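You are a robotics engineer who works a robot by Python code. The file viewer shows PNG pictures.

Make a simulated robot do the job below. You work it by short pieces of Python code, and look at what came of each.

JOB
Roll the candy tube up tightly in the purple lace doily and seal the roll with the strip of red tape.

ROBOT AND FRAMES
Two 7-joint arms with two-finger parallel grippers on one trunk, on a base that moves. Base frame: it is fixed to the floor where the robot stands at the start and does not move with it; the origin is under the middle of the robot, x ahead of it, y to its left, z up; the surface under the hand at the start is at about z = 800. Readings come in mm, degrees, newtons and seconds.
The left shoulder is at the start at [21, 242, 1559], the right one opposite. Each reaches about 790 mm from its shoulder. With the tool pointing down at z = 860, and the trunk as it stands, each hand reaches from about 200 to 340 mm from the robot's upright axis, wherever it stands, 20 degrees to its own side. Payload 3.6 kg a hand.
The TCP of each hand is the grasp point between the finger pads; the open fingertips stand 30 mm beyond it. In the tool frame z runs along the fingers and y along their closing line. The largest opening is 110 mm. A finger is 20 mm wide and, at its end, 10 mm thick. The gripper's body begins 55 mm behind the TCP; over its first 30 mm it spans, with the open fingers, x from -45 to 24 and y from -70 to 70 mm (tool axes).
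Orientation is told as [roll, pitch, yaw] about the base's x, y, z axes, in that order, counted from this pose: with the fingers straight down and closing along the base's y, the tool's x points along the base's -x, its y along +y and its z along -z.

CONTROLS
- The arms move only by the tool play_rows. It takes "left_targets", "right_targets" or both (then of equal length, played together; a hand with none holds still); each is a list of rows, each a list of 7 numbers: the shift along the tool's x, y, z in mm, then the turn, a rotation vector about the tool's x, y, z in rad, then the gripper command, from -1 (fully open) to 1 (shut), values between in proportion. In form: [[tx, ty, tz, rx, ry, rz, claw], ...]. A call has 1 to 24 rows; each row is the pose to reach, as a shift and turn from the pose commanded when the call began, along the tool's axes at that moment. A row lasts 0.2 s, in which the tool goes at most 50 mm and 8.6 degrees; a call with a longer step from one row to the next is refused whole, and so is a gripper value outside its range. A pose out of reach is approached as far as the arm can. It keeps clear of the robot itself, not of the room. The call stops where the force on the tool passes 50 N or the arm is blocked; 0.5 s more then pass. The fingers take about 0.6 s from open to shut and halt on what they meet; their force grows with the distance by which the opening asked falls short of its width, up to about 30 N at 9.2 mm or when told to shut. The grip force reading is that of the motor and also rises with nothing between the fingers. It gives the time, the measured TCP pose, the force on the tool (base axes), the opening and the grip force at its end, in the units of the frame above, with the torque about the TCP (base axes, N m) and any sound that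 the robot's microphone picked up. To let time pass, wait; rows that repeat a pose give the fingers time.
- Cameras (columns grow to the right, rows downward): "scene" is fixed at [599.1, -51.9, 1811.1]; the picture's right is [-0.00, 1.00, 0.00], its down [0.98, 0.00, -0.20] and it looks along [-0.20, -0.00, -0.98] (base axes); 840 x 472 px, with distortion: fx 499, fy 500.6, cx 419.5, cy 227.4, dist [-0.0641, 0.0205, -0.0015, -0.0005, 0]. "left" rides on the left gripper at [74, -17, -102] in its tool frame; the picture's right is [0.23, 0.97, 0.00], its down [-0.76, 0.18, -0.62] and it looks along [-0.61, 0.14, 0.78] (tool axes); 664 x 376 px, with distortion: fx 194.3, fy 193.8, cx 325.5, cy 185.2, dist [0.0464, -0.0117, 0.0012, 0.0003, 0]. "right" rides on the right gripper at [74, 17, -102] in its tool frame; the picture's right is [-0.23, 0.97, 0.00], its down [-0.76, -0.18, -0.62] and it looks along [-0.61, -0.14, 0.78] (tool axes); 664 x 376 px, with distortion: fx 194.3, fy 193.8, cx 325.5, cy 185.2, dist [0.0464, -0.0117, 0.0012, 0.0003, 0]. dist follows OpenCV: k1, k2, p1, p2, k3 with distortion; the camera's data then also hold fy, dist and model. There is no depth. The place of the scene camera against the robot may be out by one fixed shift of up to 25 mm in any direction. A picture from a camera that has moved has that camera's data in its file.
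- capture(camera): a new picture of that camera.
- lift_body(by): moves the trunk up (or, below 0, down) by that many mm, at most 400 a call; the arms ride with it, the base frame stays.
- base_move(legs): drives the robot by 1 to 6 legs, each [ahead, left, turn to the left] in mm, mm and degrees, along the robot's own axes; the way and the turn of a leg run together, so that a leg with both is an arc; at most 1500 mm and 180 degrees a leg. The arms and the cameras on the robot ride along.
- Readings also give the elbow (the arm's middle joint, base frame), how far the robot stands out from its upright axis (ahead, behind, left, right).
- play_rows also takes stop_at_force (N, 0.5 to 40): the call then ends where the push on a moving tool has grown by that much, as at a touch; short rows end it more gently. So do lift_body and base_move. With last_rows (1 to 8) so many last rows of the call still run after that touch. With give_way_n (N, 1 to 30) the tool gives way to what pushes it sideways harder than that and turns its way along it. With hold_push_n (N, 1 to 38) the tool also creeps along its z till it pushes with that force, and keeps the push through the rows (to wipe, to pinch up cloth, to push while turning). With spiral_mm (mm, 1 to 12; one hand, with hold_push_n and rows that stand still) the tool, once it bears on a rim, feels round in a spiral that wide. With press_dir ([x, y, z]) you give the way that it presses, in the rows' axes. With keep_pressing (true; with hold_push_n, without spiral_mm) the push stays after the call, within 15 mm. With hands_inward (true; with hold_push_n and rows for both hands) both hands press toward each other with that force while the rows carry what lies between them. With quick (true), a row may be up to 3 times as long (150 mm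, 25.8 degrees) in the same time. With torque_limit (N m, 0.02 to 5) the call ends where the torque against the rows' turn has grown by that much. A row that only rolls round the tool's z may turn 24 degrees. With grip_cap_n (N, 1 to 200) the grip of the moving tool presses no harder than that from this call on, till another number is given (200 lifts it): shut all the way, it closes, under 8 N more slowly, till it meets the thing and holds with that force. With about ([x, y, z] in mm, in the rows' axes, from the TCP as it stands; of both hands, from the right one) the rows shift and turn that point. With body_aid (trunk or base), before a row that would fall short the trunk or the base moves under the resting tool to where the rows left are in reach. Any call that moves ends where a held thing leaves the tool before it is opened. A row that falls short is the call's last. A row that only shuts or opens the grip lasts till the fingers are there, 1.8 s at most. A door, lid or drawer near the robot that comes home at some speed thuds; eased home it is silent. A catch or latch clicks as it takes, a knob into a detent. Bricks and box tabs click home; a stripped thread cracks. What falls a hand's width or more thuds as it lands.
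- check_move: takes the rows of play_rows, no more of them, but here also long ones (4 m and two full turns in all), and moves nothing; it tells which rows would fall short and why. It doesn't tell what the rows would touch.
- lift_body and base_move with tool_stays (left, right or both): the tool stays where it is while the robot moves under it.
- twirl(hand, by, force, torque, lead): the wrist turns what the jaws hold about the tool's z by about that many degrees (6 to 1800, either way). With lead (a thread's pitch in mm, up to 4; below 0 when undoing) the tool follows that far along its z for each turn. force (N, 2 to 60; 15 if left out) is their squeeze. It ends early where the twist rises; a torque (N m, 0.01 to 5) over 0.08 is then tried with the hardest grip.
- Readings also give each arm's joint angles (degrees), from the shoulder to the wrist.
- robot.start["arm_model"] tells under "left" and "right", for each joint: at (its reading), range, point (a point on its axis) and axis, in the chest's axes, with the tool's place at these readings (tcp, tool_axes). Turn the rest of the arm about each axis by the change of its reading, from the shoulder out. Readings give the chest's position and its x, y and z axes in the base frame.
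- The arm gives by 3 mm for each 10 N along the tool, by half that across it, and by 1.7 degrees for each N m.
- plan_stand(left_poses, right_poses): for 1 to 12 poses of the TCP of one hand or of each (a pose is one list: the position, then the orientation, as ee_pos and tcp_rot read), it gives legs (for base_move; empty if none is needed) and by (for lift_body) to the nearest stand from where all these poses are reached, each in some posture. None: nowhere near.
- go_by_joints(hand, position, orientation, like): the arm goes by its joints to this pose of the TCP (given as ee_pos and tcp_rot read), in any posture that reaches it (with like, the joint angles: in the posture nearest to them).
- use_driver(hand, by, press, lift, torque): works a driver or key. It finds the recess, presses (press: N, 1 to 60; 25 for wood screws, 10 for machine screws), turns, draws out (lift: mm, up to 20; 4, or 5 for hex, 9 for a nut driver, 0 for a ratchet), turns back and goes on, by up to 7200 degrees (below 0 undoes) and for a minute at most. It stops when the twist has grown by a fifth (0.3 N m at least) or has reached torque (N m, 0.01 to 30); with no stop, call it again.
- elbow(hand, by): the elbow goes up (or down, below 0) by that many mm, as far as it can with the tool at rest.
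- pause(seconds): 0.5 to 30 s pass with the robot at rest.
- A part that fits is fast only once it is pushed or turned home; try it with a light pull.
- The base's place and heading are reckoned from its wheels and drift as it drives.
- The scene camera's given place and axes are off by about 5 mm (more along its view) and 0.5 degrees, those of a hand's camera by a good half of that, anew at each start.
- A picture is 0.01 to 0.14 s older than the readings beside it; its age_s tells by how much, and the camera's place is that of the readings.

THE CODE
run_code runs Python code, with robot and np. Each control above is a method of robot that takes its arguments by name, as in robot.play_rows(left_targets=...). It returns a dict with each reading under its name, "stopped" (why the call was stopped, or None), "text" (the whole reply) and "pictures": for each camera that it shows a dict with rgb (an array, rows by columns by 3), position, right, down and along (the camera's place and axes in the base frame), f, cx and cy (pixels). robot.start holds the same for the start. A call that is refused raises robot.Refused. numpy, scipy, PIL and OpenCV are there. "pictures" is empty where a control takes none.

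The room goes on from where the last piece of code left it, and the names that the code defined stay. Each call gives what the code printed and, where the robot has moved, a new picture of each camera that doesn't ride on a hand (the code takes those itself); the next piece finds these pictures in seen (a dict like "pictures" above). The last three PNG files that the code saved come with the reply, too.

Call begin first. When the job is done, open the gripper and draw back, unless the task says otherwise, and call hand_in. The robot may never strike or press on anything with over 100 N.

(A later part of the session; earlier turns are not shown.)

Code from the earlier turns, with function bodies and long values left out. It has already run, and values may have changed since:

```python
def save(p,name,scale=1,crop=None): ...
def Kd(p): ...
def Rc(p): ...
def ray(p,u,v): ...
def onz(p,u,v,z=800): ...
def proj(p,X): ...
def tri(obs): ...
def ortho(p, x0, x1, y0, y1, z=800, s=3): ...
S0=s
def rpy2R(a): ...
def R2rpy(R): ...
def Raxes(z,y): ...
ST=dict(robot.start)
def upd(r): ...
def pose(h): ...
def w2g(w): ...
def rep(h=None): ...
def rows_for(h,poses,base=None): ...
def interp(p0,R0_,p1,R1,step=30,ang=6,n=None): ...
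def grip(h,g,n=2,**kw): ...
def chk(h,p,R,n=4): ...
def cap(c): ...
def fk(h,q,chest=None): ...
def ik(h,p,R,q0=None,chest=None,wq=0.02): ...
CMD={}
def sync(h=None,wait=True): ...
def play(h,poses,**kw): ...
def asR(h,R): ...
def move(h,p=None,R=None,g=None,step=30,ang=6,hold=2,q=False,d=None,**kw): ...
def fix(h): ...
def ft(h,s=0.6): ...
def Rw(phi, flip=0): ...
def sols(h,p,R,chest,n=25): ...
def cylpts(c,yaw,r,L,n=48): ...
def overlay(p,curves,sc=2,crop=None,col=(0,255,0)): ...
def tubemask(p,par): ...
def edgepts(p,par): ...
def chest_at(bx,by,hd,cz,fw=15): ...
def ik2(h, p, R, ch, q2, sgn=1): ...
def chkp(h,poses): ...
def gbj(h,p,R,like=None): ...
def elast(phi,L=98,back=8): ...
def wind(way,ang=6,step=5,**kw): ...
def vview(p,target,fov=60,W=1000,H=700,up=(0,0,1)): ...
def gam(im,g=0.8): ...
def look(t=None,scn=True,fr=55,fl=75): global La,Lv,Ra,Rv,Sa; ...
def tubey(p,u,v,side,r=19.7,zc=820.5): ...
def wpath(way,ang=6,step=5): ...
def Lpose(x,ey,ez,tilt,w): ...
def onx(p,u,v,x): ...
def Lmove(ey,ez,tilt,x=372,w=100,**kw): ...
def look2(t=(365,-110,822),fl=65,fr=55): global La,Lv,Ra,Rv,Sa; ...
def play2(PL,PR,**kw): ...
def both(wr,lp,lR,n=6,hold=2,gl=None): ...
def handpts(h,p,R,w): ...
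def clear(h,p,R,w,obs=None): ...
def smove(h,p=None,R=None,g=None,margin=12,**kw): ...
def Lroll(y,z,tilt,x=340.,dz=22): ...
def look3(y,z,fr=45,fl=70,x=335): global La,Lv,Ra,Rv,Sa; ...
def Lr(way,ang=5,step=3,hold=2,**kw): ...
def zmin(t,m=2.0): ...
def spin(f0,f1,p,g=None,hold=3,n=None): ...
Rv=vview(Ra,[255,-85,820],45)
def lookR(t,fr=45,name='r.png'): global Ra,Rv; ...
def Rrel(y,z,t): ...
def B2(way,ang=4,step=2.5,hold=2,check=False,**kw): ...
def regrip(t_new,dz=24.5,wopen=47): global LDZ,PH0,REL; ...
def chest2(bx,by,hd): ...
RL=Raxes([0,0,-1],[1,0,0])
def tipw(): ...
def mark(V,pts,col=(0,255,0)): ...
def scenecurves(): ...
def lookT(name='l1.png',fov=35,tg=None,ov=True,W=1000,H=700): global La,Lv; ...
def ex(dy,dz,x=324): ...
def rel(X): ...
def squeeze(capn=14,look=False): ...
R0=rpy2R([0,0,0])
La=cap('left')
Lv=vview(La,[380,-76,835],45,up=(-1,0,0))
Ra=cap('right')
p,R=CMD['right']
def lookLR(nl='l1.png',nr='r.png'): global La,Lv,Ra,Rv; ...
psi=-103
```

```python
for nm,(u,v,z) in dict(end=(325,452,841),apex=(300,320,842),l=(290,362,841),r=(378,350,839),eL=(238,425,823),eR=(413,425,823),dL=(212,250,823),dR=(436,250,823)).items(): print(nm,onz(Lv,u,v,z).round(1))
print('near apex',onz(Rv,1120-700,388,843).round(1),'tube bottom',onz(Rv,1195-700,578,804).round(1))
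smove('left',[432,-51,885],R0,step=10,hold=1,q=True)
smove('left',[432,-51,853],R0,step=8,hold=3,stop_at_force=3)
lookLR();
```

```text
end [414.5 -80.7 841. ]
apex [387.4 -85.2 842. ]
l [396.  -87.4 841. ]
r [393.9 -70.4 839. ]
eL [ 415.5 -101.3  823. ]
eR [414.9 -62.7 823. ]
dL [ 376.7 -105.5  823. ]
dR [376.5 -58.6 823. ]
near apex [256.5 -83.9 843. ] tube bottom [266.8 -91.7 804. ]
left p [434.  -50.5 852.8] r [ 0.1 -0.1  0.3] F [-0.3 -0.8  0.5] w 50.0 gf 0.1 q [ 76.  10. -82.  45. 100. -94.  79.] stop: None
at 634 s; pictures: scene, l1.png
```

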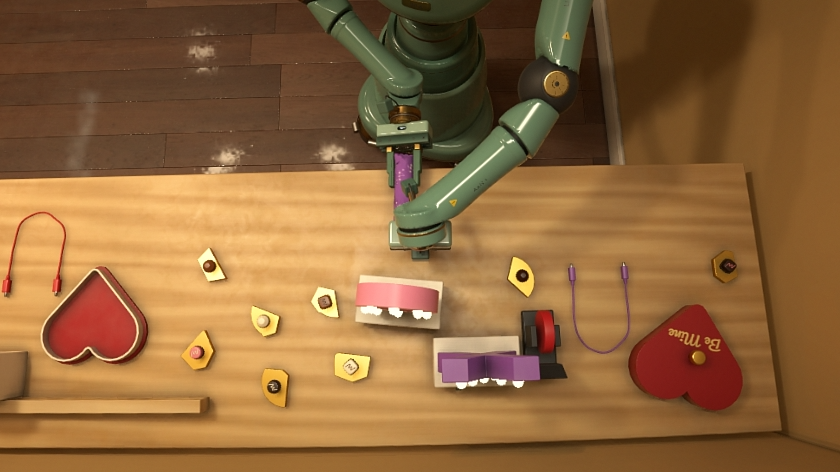

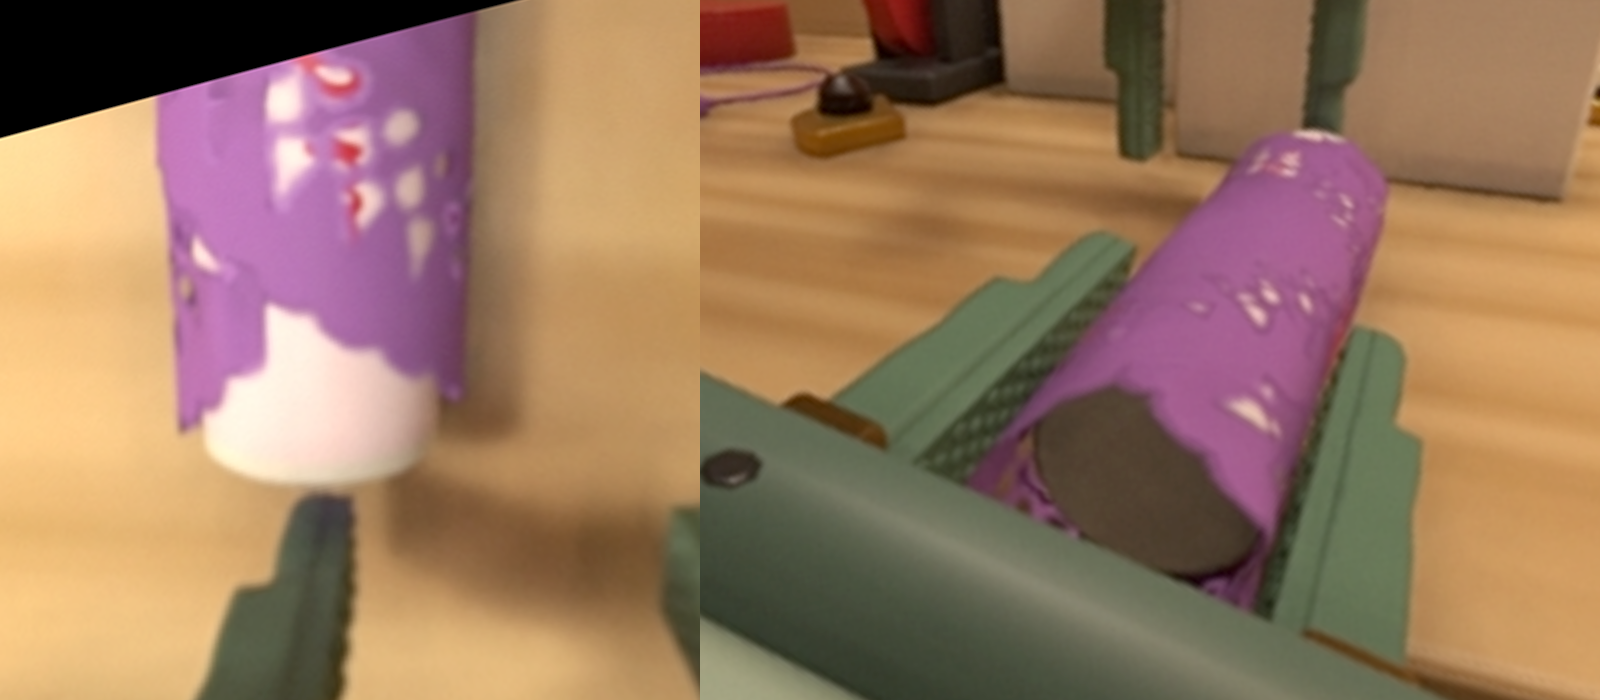

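```python
grip('right',1,3,grip_cap_n=3);ft('right')
ims=[]
for x in (426,422,419):
    r=move('left',[x,-48.5,853],step=1.5,hold=2,q=True,stop_at_force=5);ft('left',0.6);print(ST['left_mean force'],ST['right_mean force'],ST['right_ee_pos'],ST['right_grip_width'],r['stopped'])
    ims.append(lookLR(None))
    if r['stopped']:break
save(np.vstack([ims[0],ims[-1]]),'l1.png')
```

```text
right p [281.1 -82.3 824.2] r [-89.2  76.9  90.8] F [-0.2 -0.2  0.8] w 41.4 gf 3.0 q [ 19.   2. -64.  75.  77.  54. 105.] stop: None
right p [281.1 -82.3 824.2] r [-89.2  76.9  90.8] F [-0.7  0.2  0. ] T [-0.01, 0.01, 0.02] w 41.4
left p [427.  -48.7 853. ] r [ 0.1 -0.1  0.3] F [-0.6  0.3  0.4] T [0.04, -0.02, -0.01] w 50.0
[-0.18, -0.22, 0.11] [1.19, -0.03, 1.0] [281.0, -82.3, 823.9] 41.6 None
left p [423.1 -48.  853.3] r [ 0.2 -0.3  0.3] F [ 1.6 -0.4  0. ] T [-0.02, -0.02, 0.03] w 50.0
[1.58, -0.22, 0.32] [-2.35, 0.11, -0.2] [280.4, -83.0, 825.7] 41.6 None
left p [419.9 -46.8 854.1] r [ 0.2 -0.3  0.3] F [2.5 0.5 1.1] T [-0.01, -0.04, 0.07] w 50.0
[2.01, -0.25, 0.06] [-2.56, 0.1, 0.62] [280.4, -83.0, 825.8] 41.6 None
at 641 s; pictures: scene, l1.png
```

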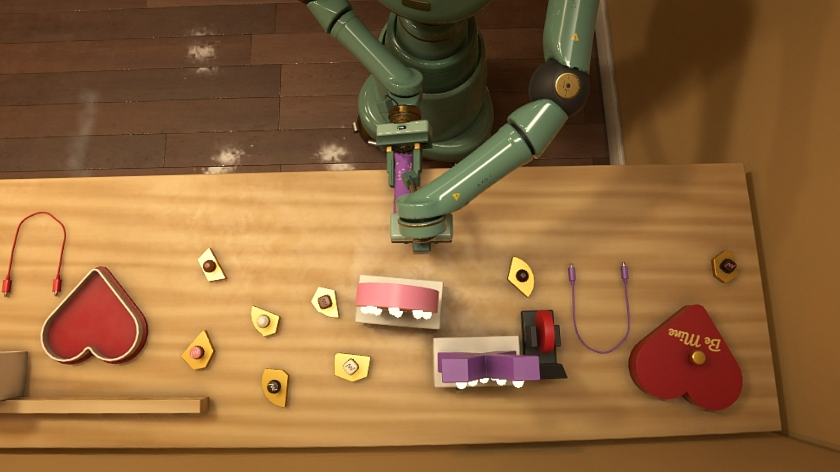

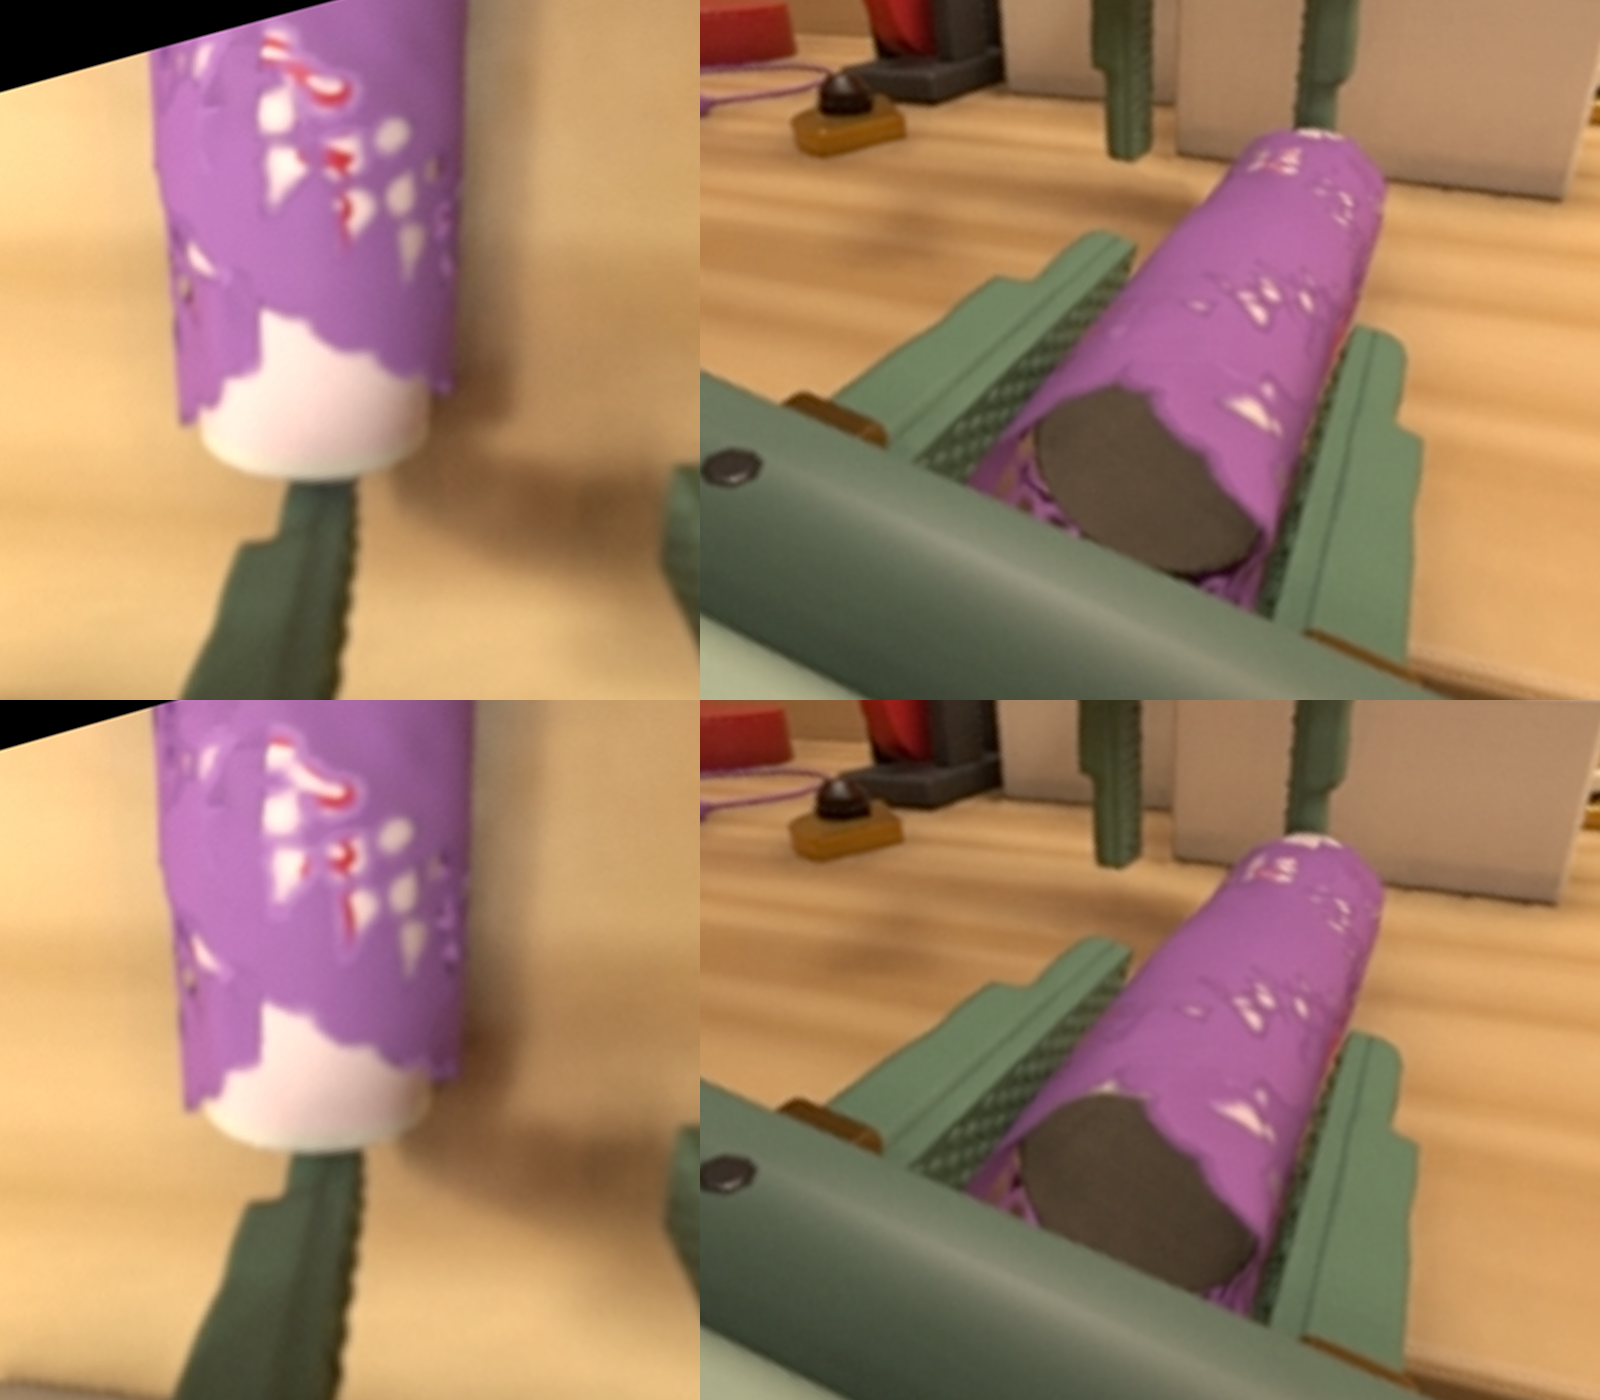

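```python
ims=[]
for x in (415,411,408):
    r=move('left',[x,-49,853],step=1.5,hold=2,q=True,stop_at_force=3);ft('left',0.6);print(ST['left_mean force'],ST['right_mean force'],ST['right_ee_pos'],ST['right_grip_width'],r['stopped'])
    ims.append(lookLR(None))
    if r['stopped']:break
save(np.vstack([ims[0],ims[-1]]),'l1.png')
```

```text
left p [416.7 -46.9 852.2] r [ 0.1 -0.3  0.4] F [2.7 0.6 1.1] T [-0.03, 0.01, 0.05] w 50.0
[2.45, 0.07, 1.03] [-2.3, -0.55, -0.19] [280.5, -83.1, 825.7] 41.6 None
left p [412.4 -47.9 852. ] r [ 0.1 -0.3  0.3] F [2.3 0.6 0.9] T [-0.06, -0.03, 0.05] w 50.0
[2.39, 0.32, 1.33] [-2.13, -0.43, 0.08] [280.5, -83.1, 825.7] 41.6 None
left p [408.  -46.9 851.7] r [ 0.1 -0.3  0.3] F [ 2.4 -0.1  1.3] T [-0.01, -0.02, 0.06] w 49.9
[2.57, 0.78, 1.27] [-2.74, -0.96, 0.32] [280.4, -83.2, 825.7] 41.6 None
at 646 s; pictures: scene, l1.png
```

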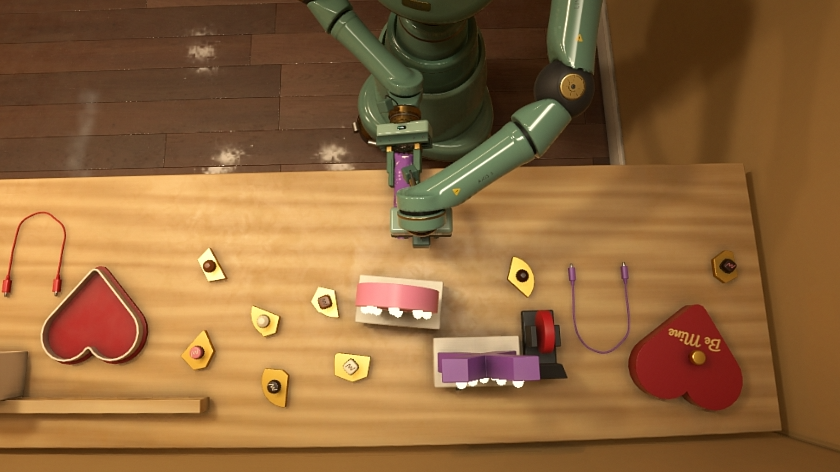

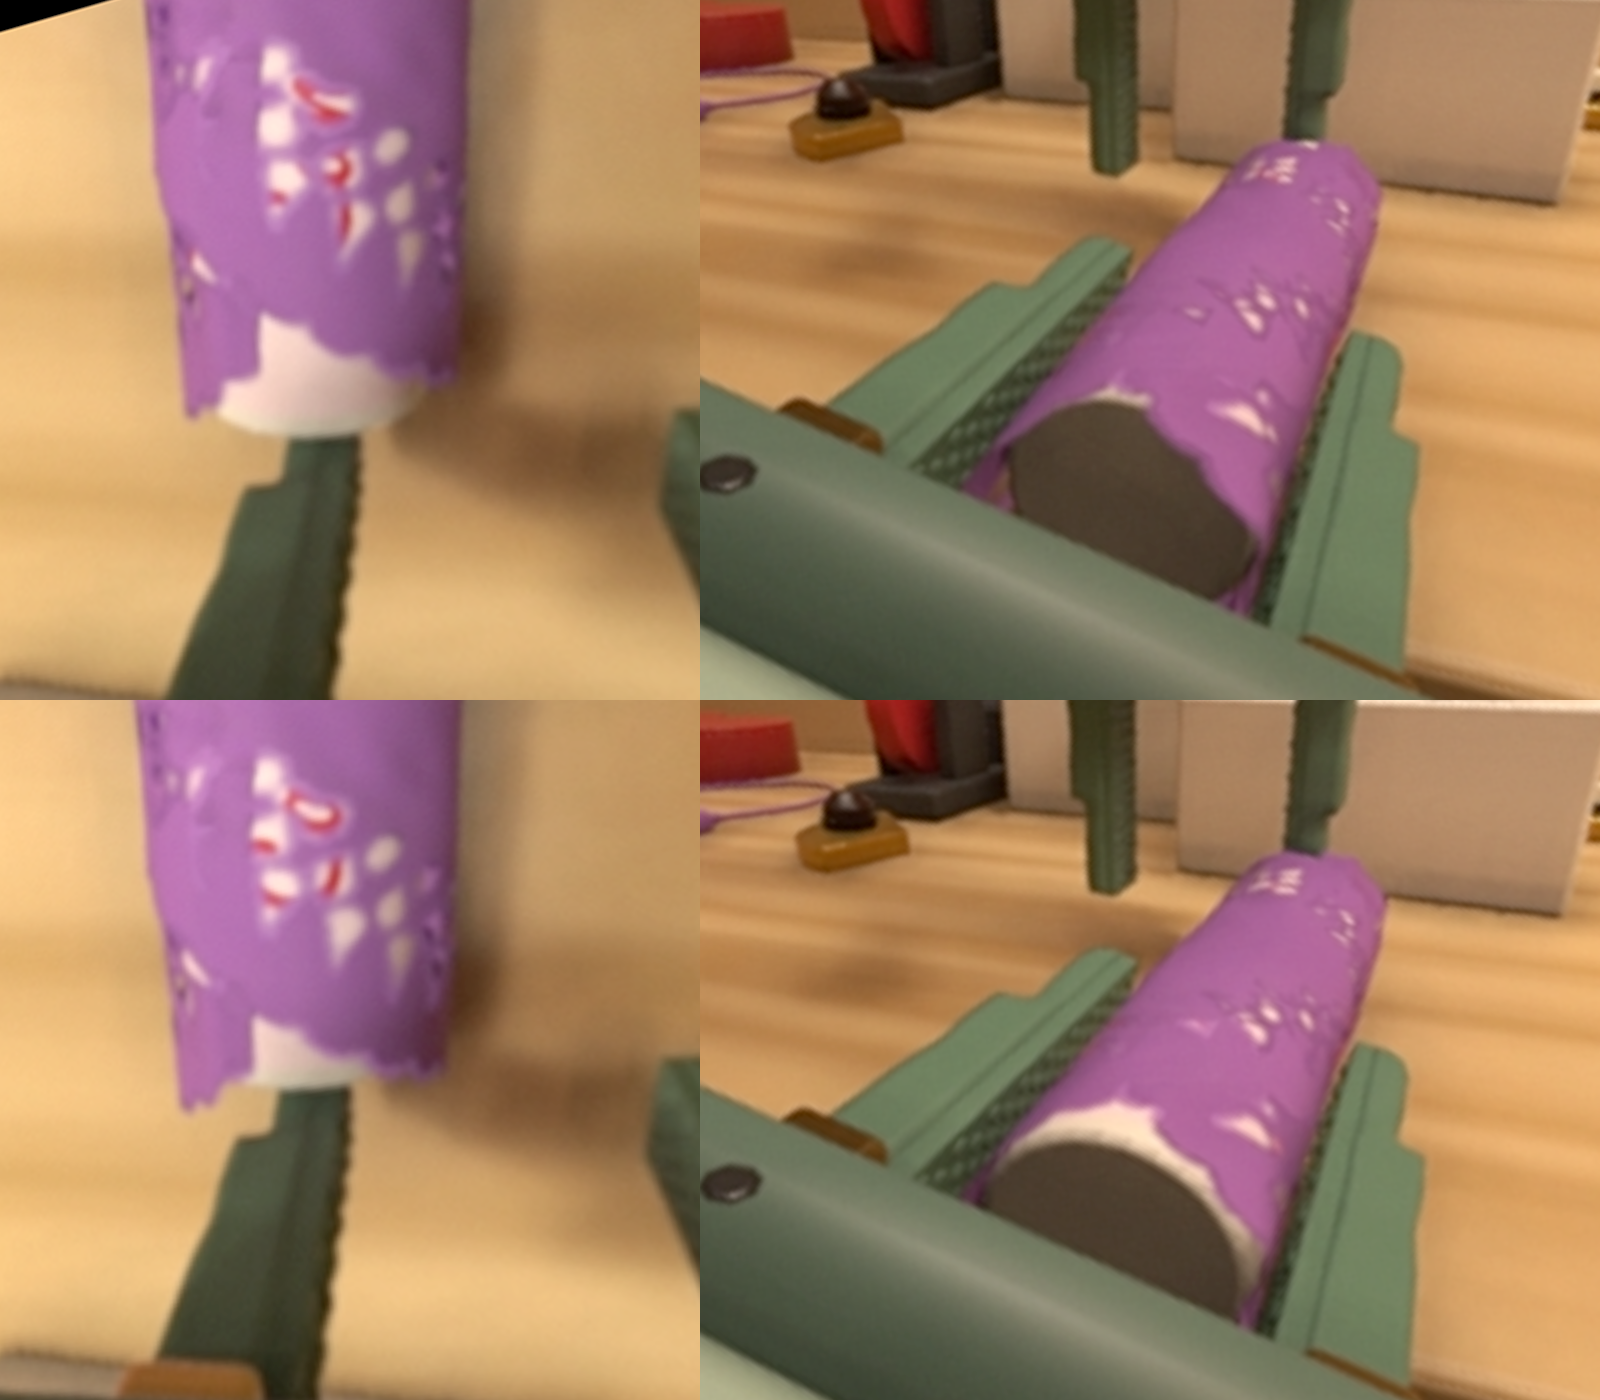

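```python
move('left',[428,-49,855],step=5,hold=1,q=True);smove('left',[425,-49,920],step=15,hold=1,q=True)
smove('left',[390,20,985],R0,g=-1,step=20,hold=2)
grip('right',1,3,grip_cap_n=14);ft('right')
move('right',[280,-80,872],step=8,hold=2)
spin(psi,46,[280,-78,870]);psi=46
Sa=cap('scene');save(ortho(Sa,205,450,-160,10,z=885,s=3.5),'a.png')
La=cap('left');save(gam(vview(La,[345,-78,880],60,up=(-1,0,0))['rgb']),'l1.png')
```

```text
left p [392.3  19.3 985.4] r [0.  0.  0.2] F [0.3 0.3 0.1] w 110.0 gf 0.0 q [  86.   33.  -82.   84.  118. -112.  102.] stop: None
right p [280.4 -81.7 825.4] r [-89.2  77.   90.7] F [-1.7 -0.6  0.8] w 41.4 gf 14.2 q [ 19.   2. -64.  75.  76.  54. 105.] stop: None
right p [280.3 -81.8 825.4] r [-89.3  77.1  90.7] F [-1.4 -0.3  1.3] T [-0.05, -0.03, 0.03] w 41.4
right p [280.5 -81.4 871.3] r [-90.  77.  90.] F [ 0.  -0.4 -1. ] w 41.4 gf 14.3 q [ 17.   3. -60.  86.  84.  51.  92.] stop: None
right p [281.3 -78.2 868.8] r [ 89.9 -45.8 -90. ] F [ 0.3  0.1 -1.4] w 40.5 gf 12.3 q [ 12.  -1. -53.  85.  80.  44. -55.] stop: None
at 659 s; pictures: scene, a.png, l1.png
```

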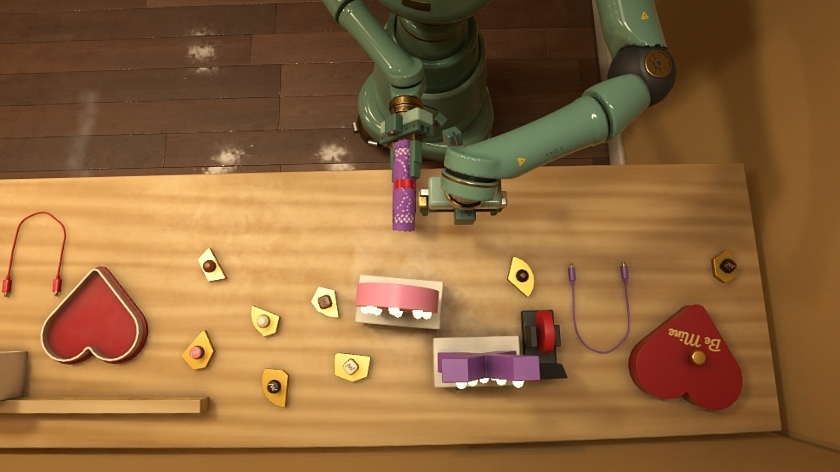

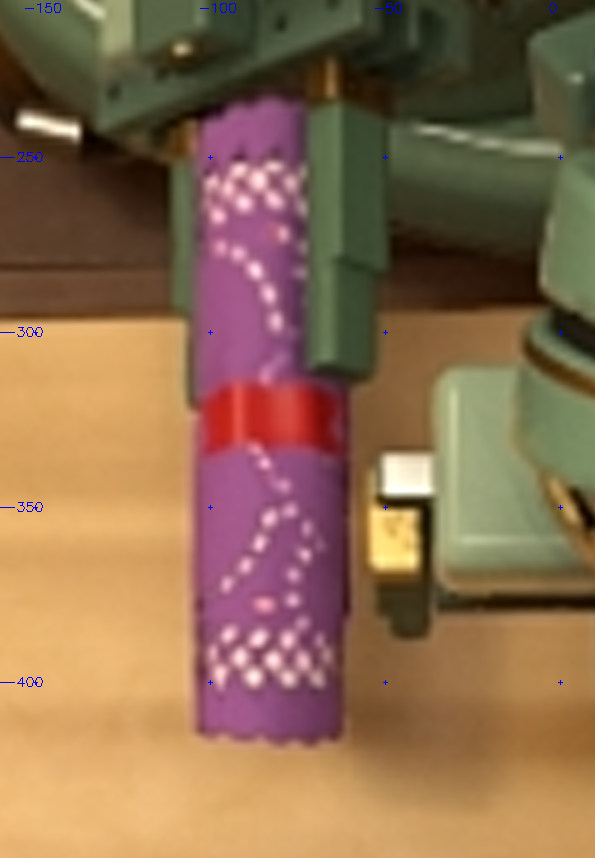

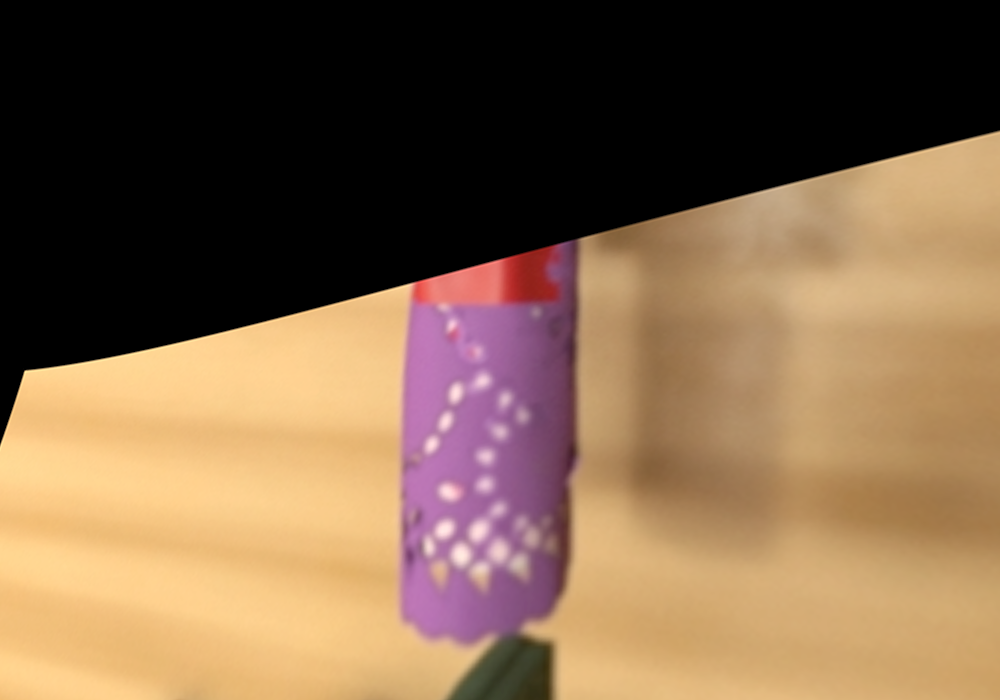

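```python
smove('left',[336,-79,970],R0,g=w2g(80),step=20,hold=1,q=True)
smove('left',[336,-79,885],R0,step=12,hold=3,stop_at_force=3)
grip('left',1,4,grip_cap_n=9);ft('left');print(ST['right_mean force'])
La=cap('left');save(gam(La['rgb']),'l.png',1.5)
chkp('right',[([200,-78,870],Rw(46)),([170,-200,900],Rw(46))])
```

```text
left p [336.9 -77.9 882.6] r [ 0.  -0.2  0.2] F [0.4 0.4 1.3] w 79.8 gf 0.0 q [  77.   19.  -87.   78.  103. -100.  107.] stop: None
left p [337.2 -77.7 882.2] r [-0.1  0.   0.4] F [-0.2 -2.9  0.7] w 41.4 gf 6.3 q [  77.   18.  -87.   78.  103. -100.  107.] stop: None
left p [337.2 -77.7 882.2] r [-0.1  0.   0.4] F [-0.2 -2.7 -0.8] T [-0.07, 0.03, 0.06] w 41.4
[0.18, 3.01, -1.35]
every row is in reach
at 669 s; pictures: scene, l.png
```

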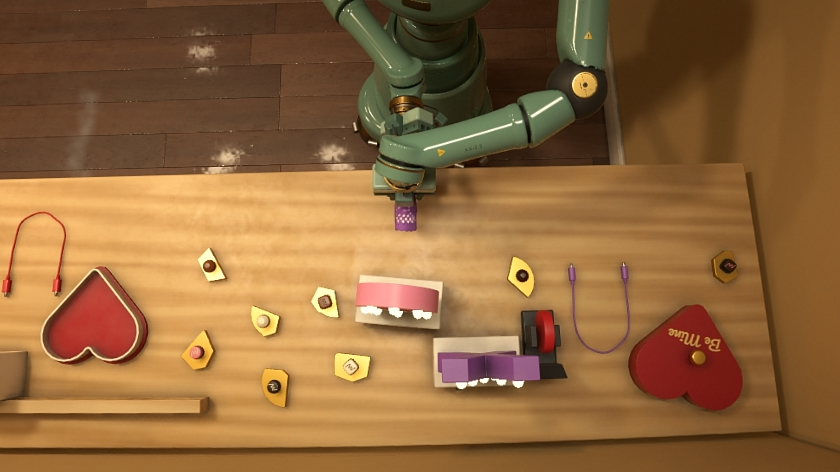

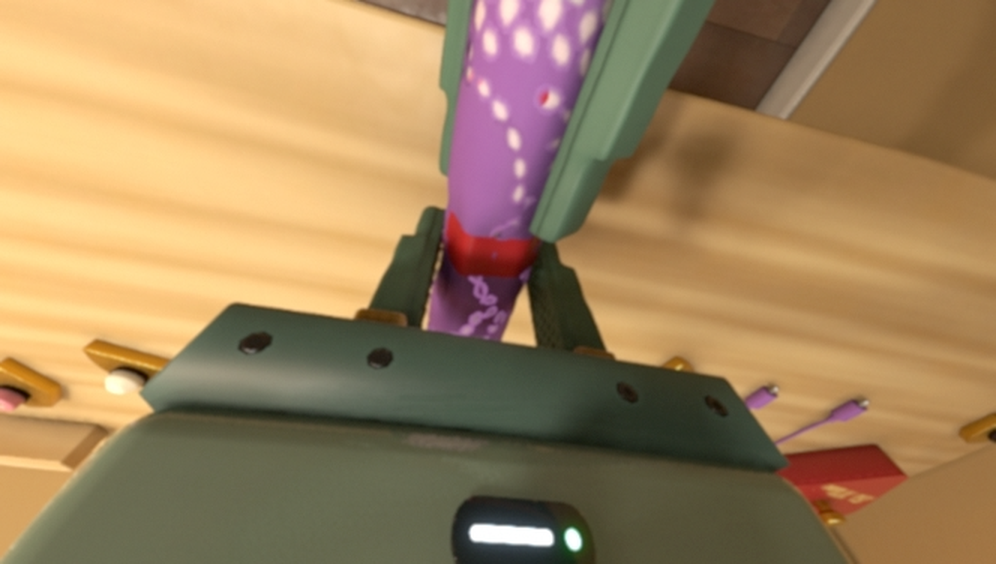

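```python
grip('left',1,2,grip_cap_n=12)
p,R=CMD['right'];play('right',[(p,R,w2g(w)) for w in (42,50,60,70,70,70)]);ft('left')
move('right',[195,-78,870],step=12,hold=2)
smove('left',[388,-79,860],R0,step=10,hold=3);ft('left');print(ST['left_mean force'])
Ra=cap('right');save(gam(vview(Ra,[330,-78,845],45)['rgb']),'r.png')
La=cap('left');save(gam(La['rgb']),'l.png',1.5)
```

```text
left p [337.  -77.5 882.3] r [-0.2  0.   0.4] F [-0.4 -2.5  0.1] w 41.4 gf 11.7 q [  77.   19.  -87.   78.  103. -100.  107.] stop: None
left p [338.  -76.6 882.4] r [-0.1  0.   0.4] F [1.1 0.  0. ] T [0.04, -0.04, -0.02] w 41.0
right p [196.1 -80.2 872.3] r [ 89.6 -45.7 -89.7] F [-0.6 -1.6  0.3] w 69.2 gf 0.0 q [ -1.   6. -56.  99.  74.  47. -57.] stop: None
left p [390.3 -78.5 858.5] r [-0.1  0.   0.4] F [ 0.3  0.6 -0.8] w 41.0 gf 11.1 q [ 76.  12. -84.  59. 100. -96.  92.] stop: None
left p [390.4 -78.4 858.6] r [0.  0.  0.4] F [ 0.3 -0.5  0.3] T [0.0, 0.0, 0.02] w 41.0
[0.07, -0.01, -0.08]
at 677 s; pictures: scene, r.png, l.png
```

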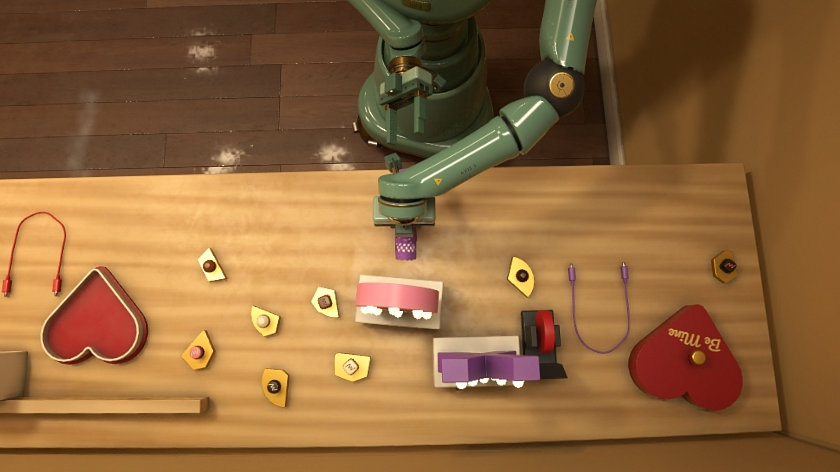

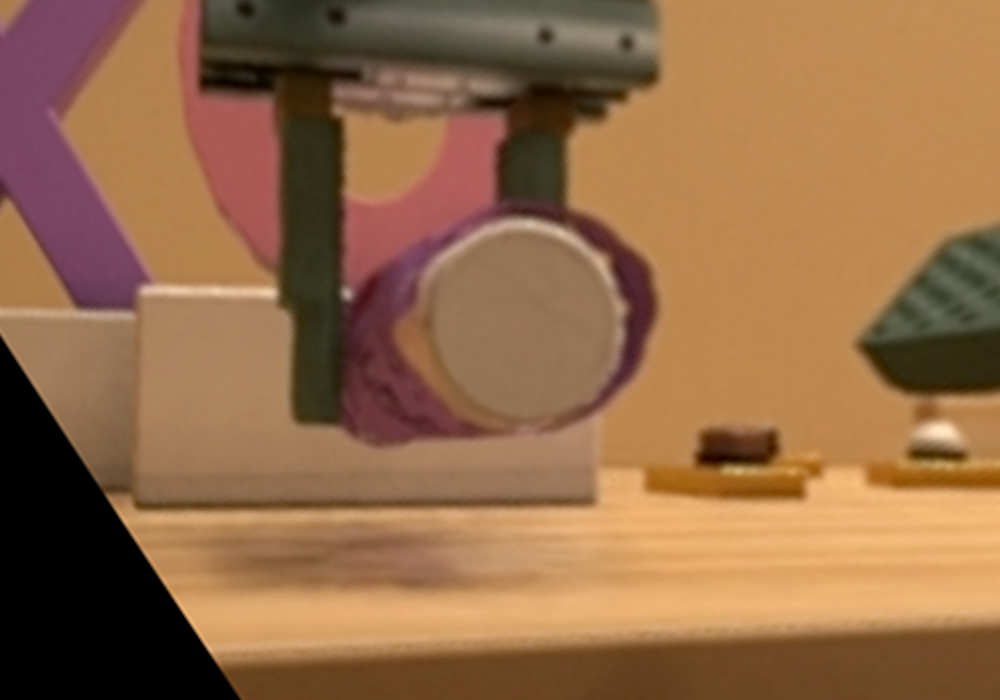

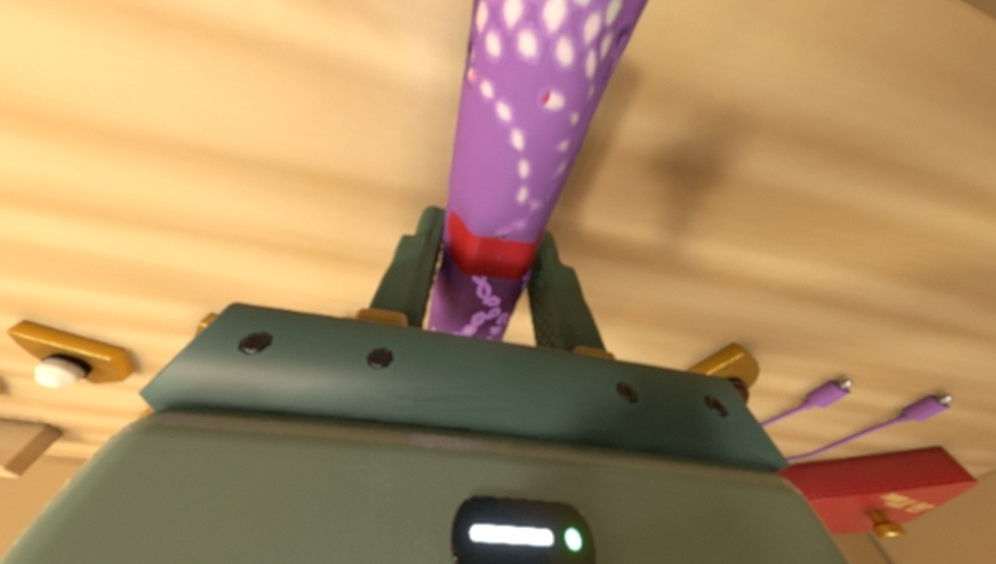

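```python
move('left',[388,-79,843],step=6,hold=2,q=True);F0=ft('left')[0];f0=ST['left_mean force'][2]
for z in (840,838.5,837,835.5,834.5):
    move('left',[388,-79,z],hold=2,q=True);ft('left');print(ST['left_mean force'])
    if ST['left_mean force'][2]-f0>0.9: break
p,R=CMD['left'];play('left',[(p,R,w2g(w)) for w in (38,41,43,45,47,49,52,56,56,56)]);ft('left',2.0)
Ra=cap('right');save(gam(vview(Ra,[330,-78,825],45)['rgb']),'r.png')
La=cap('left');save(gam(La['rgb']),'l.png',1.5)
```

```text
left p [388.7 -77.8 840.6] r [0.  0.  0.4] F [-0.5 -0.2  0. ] T [0.02, -0.02, -0.01] w 41.0
left p [389.9 -78.3 839.3] r [0.  0.  0.4] F [0.7 1.  0.4] T [0.0, -0.02, -0.03] w 41.0
[-0.19, 0.04, -0.48]
left p [389.  -78.1 838.5] r [0.  0.  0.4] F [-0.2  0.2  1. ] T [-0.01, -0.01, 0.03] w 41.0
[-0.06, 0.09, -0.35]
left p [388.5 -77.4 836.4] r [0.  0.  0.4] F [-0.3 -0.4 -0.8] T [0.01, -0.03, 0.0] w 41.0
[-0.25, -0.08, 0.0]
left p [388.9 -78.1 835.6] r [ 0.  -0.1  0.4] F [ 0.6 -1.1 -0.5] T [0.0, -0.01, 0.03] w 41.0
[0.33, 0.06, 0.12]
left p [390.3 -79.1 833.9] r [ 0.  -0.1  0.4] F [-0.4  0.2  0. ] T [-0.01, -0.02, 0.0] w 41.0
[0.36, 0.02, -0.04]
left p [390.  -79.1 833.8] r [ 0.   0.  -0.1] F [ 0.2  0.1 -0.4] T [0.01, 0.03, 0.0] w 55.6
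at 690 s; pictures: scene, r.png, l.png
```

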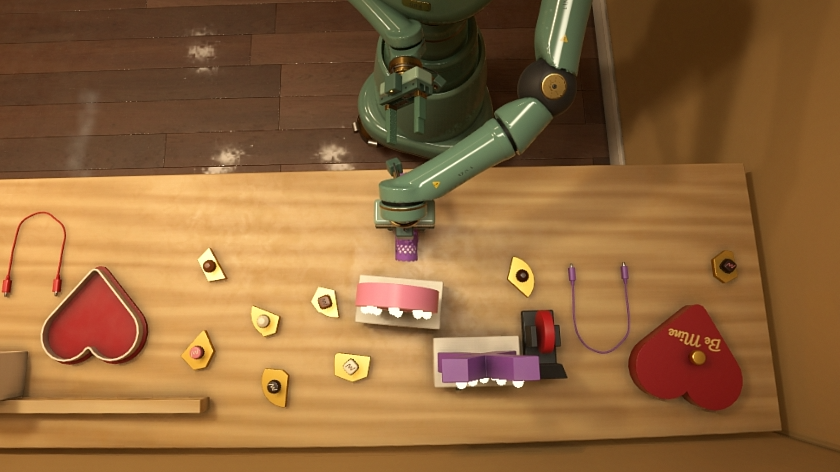

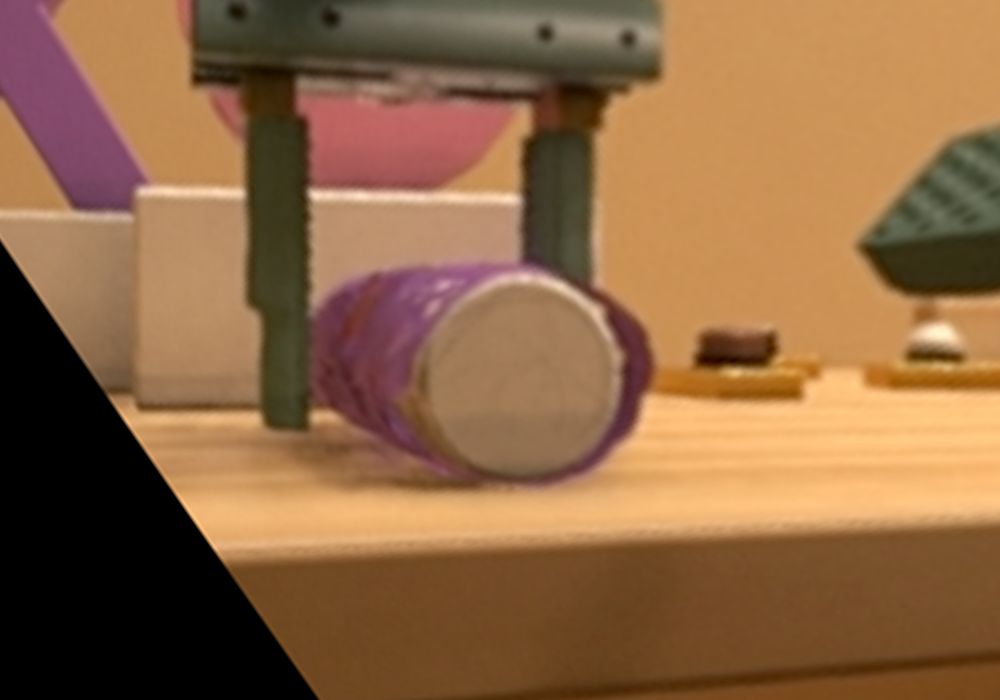

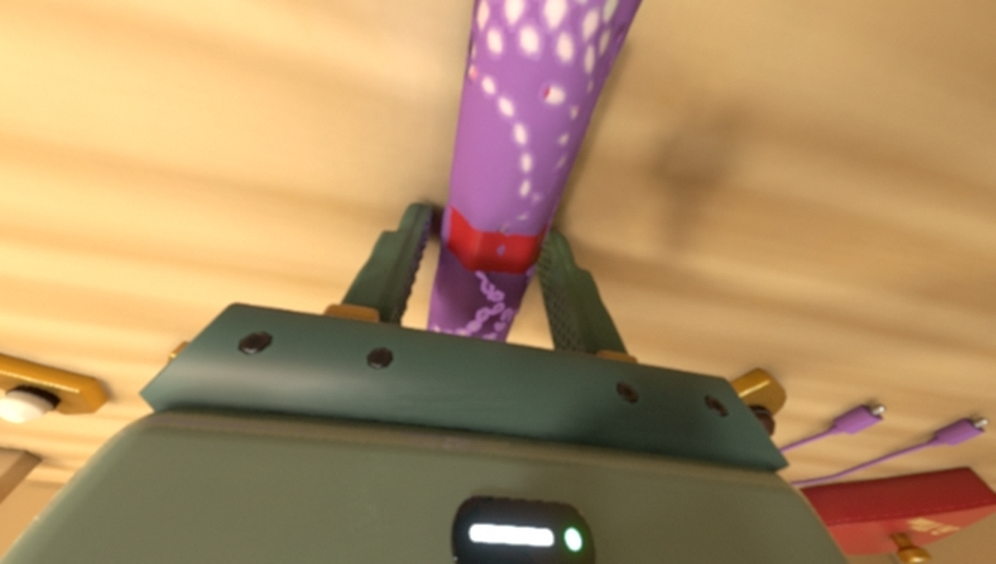

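```python
grip('left',w2g(85),3)
smove('left',[388,-79,900],R0,step=12,hold=3);Lf1=cap('left')
smove('left',[370,-30,920],R0,g=-1,step=15,hold=3);Lf2=cap('left')
smove('left',[370,-128,920],R0,step=20,hold=3);Lf3=cap('left')
smove('left',[360,-60,980],R0,step=20,hold=0,q=True);smove('left',[330,110,1020],R0,step=25,hold=3)
upd(robot.pause(seconds=3))
Sf=cap('scene');save(ortho(Sf,255,510,-160,10,z=825,s=3.5),'a.png')
tg=[377,-77,835]
save(np.hstack([gam(vview(L,tg,30,W=600,H=700,up=(-1,0,0))['rgb']) for L in (Lf3,Lf1,Lf2)]),'l1.png')
Ra=cap('right');save(gam(vview(Ra,[350,-78,825],35)['rgb']),'r.png')
```

```text
left p [390.1 -79.7 833.6] r [ 0.   0.  -0.1] F [0.7 0.3 0.2] w 84.4 gf 0.1 q [ 73.  11. -84.  54.  98. -93.  88.] stop: None
left p [390.2 -78.2 898.2] r [ 0.   0.  -0.1] F [ 0.  -0.3  1.1] w 84.4 gf 0.1 q [  79.   14.  -83.   63.  105. -102.   96.] stop: None
left p [372.5 -29.5 919.7] r [ 0.   0.  -0.1] F [-1.4  0.5 -0.2] w 109.5 gf 0.0 q [  80.   26.  -83.   80.  108. -105.  102.] stop: None
left p [ 372.8 -129.1  919.1] r [ 0.1  0.1 -0.1] F [ 0.5 -0.1  0.1] w 109.5 gf 0.1 q [  81.    6.  -83.   59.  107. -104.  100.] stop: None
left p [ 329.3  110.3 1022.3] r [ 0.   0.1 -0.1] F [0.5 0.3 0.1] w 109.5 gf 0.1 q [  91.   54.  -83.  109.  125. -114.  108.] stop: None
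at 703 s; pictures: scene, a.png, l1.png, r.png
```

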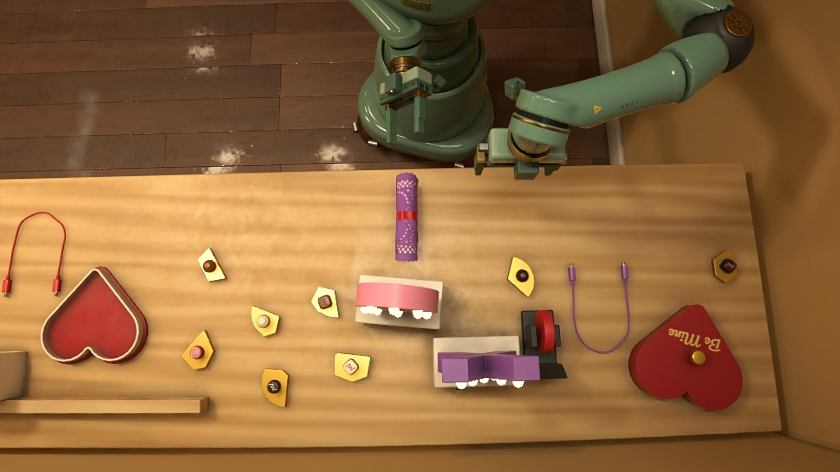

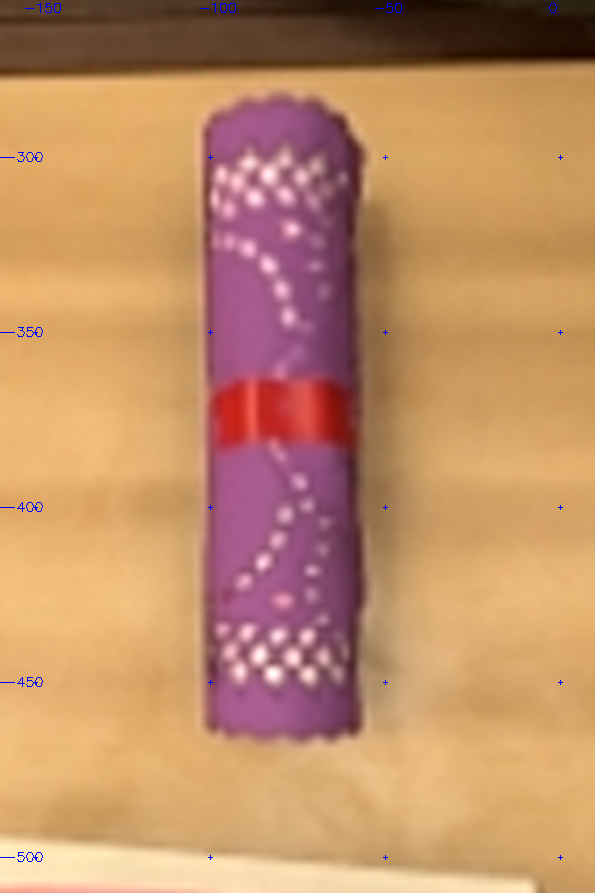

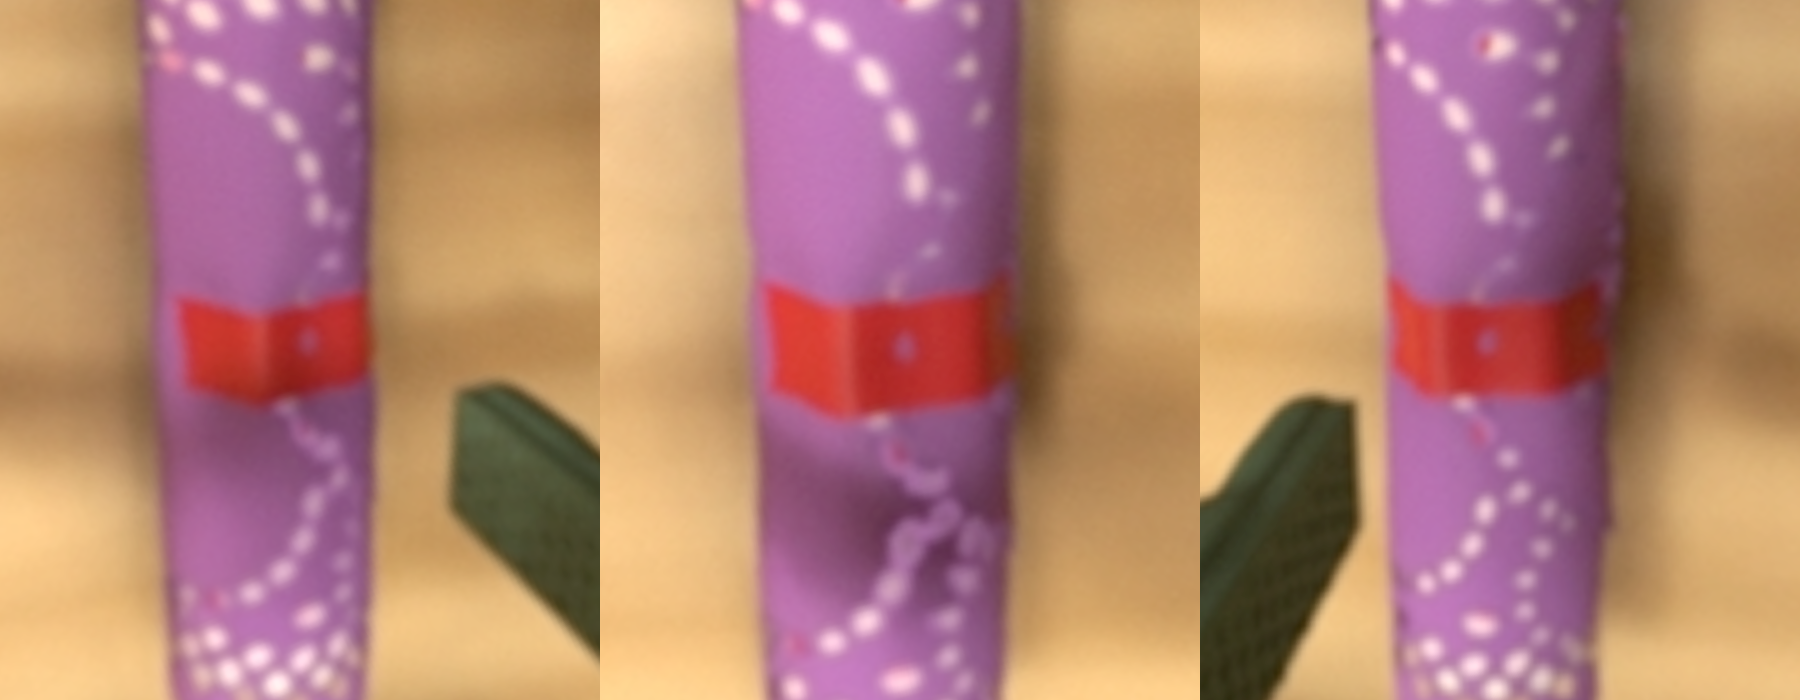

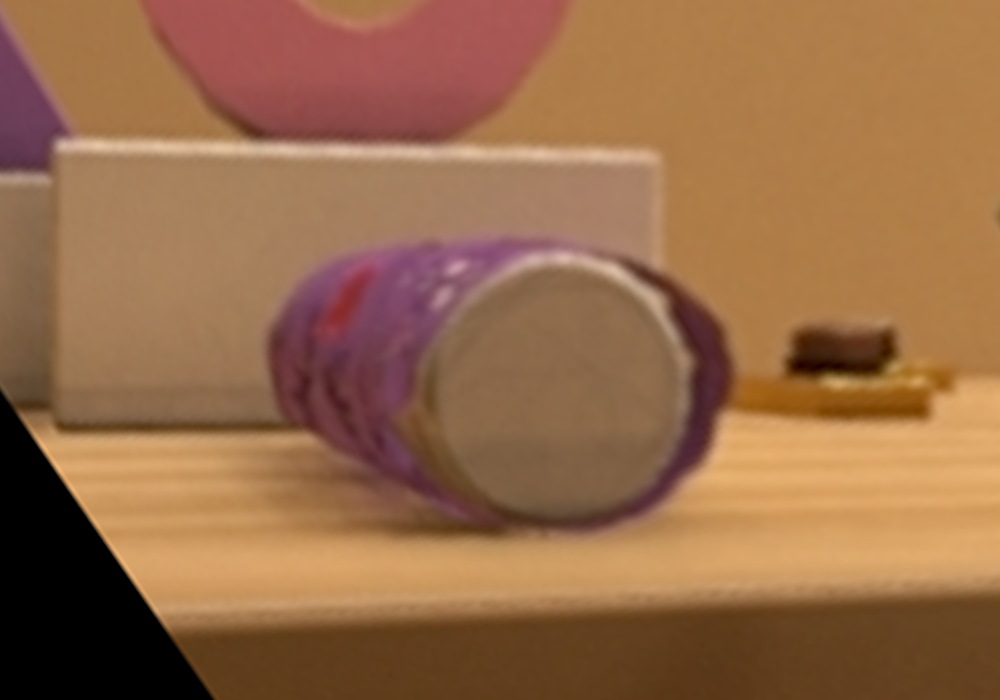

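```python
move('right',[190,-230,930],g=-1,step=20,hold=4)
upd(robot.pause(seconds=25))
Sg=cap('scene')
save(np.hstack([np.array(ortho(S,255,510,-160,10,z=825,s=3.5)) for S in (Sf,Sg)]),'a.png')
s0=S0['rgb'] if isinstance(S0,dict) else S0
save(np.vstack([s0[150:],Sg['rgb'][150:]]),'s.png',1.7)
rep()
```

```text
right p [ 191.7 -230.5  930.6] r [ 89.7 -45.8 -89.9] F [-0.9 -0.1  0.3] w 109.1 gf 0.1 q [ -1.  29. -44. 122. 101.  41. -66.] stop: None
left p [ 329.4  110.  1022.2] r [ 0.   0.1 -0.1] F [ 0.2 -0.4 -1.3] w 109.5 gf 0.0 q [  91.   54.  -83.  109.  125. -114.  108.] stop: None
right p [ 191.6 -230.4  930.5] r [ 89.8 -45.8 -89.8] F [-0.5  0.3 -0.2] w 109.1 gf 0.1 q [ -1.  29. -44. 122. 101.  41. -66.] stop: None
at 730 s; pictures: scene, a.png, s.png
```

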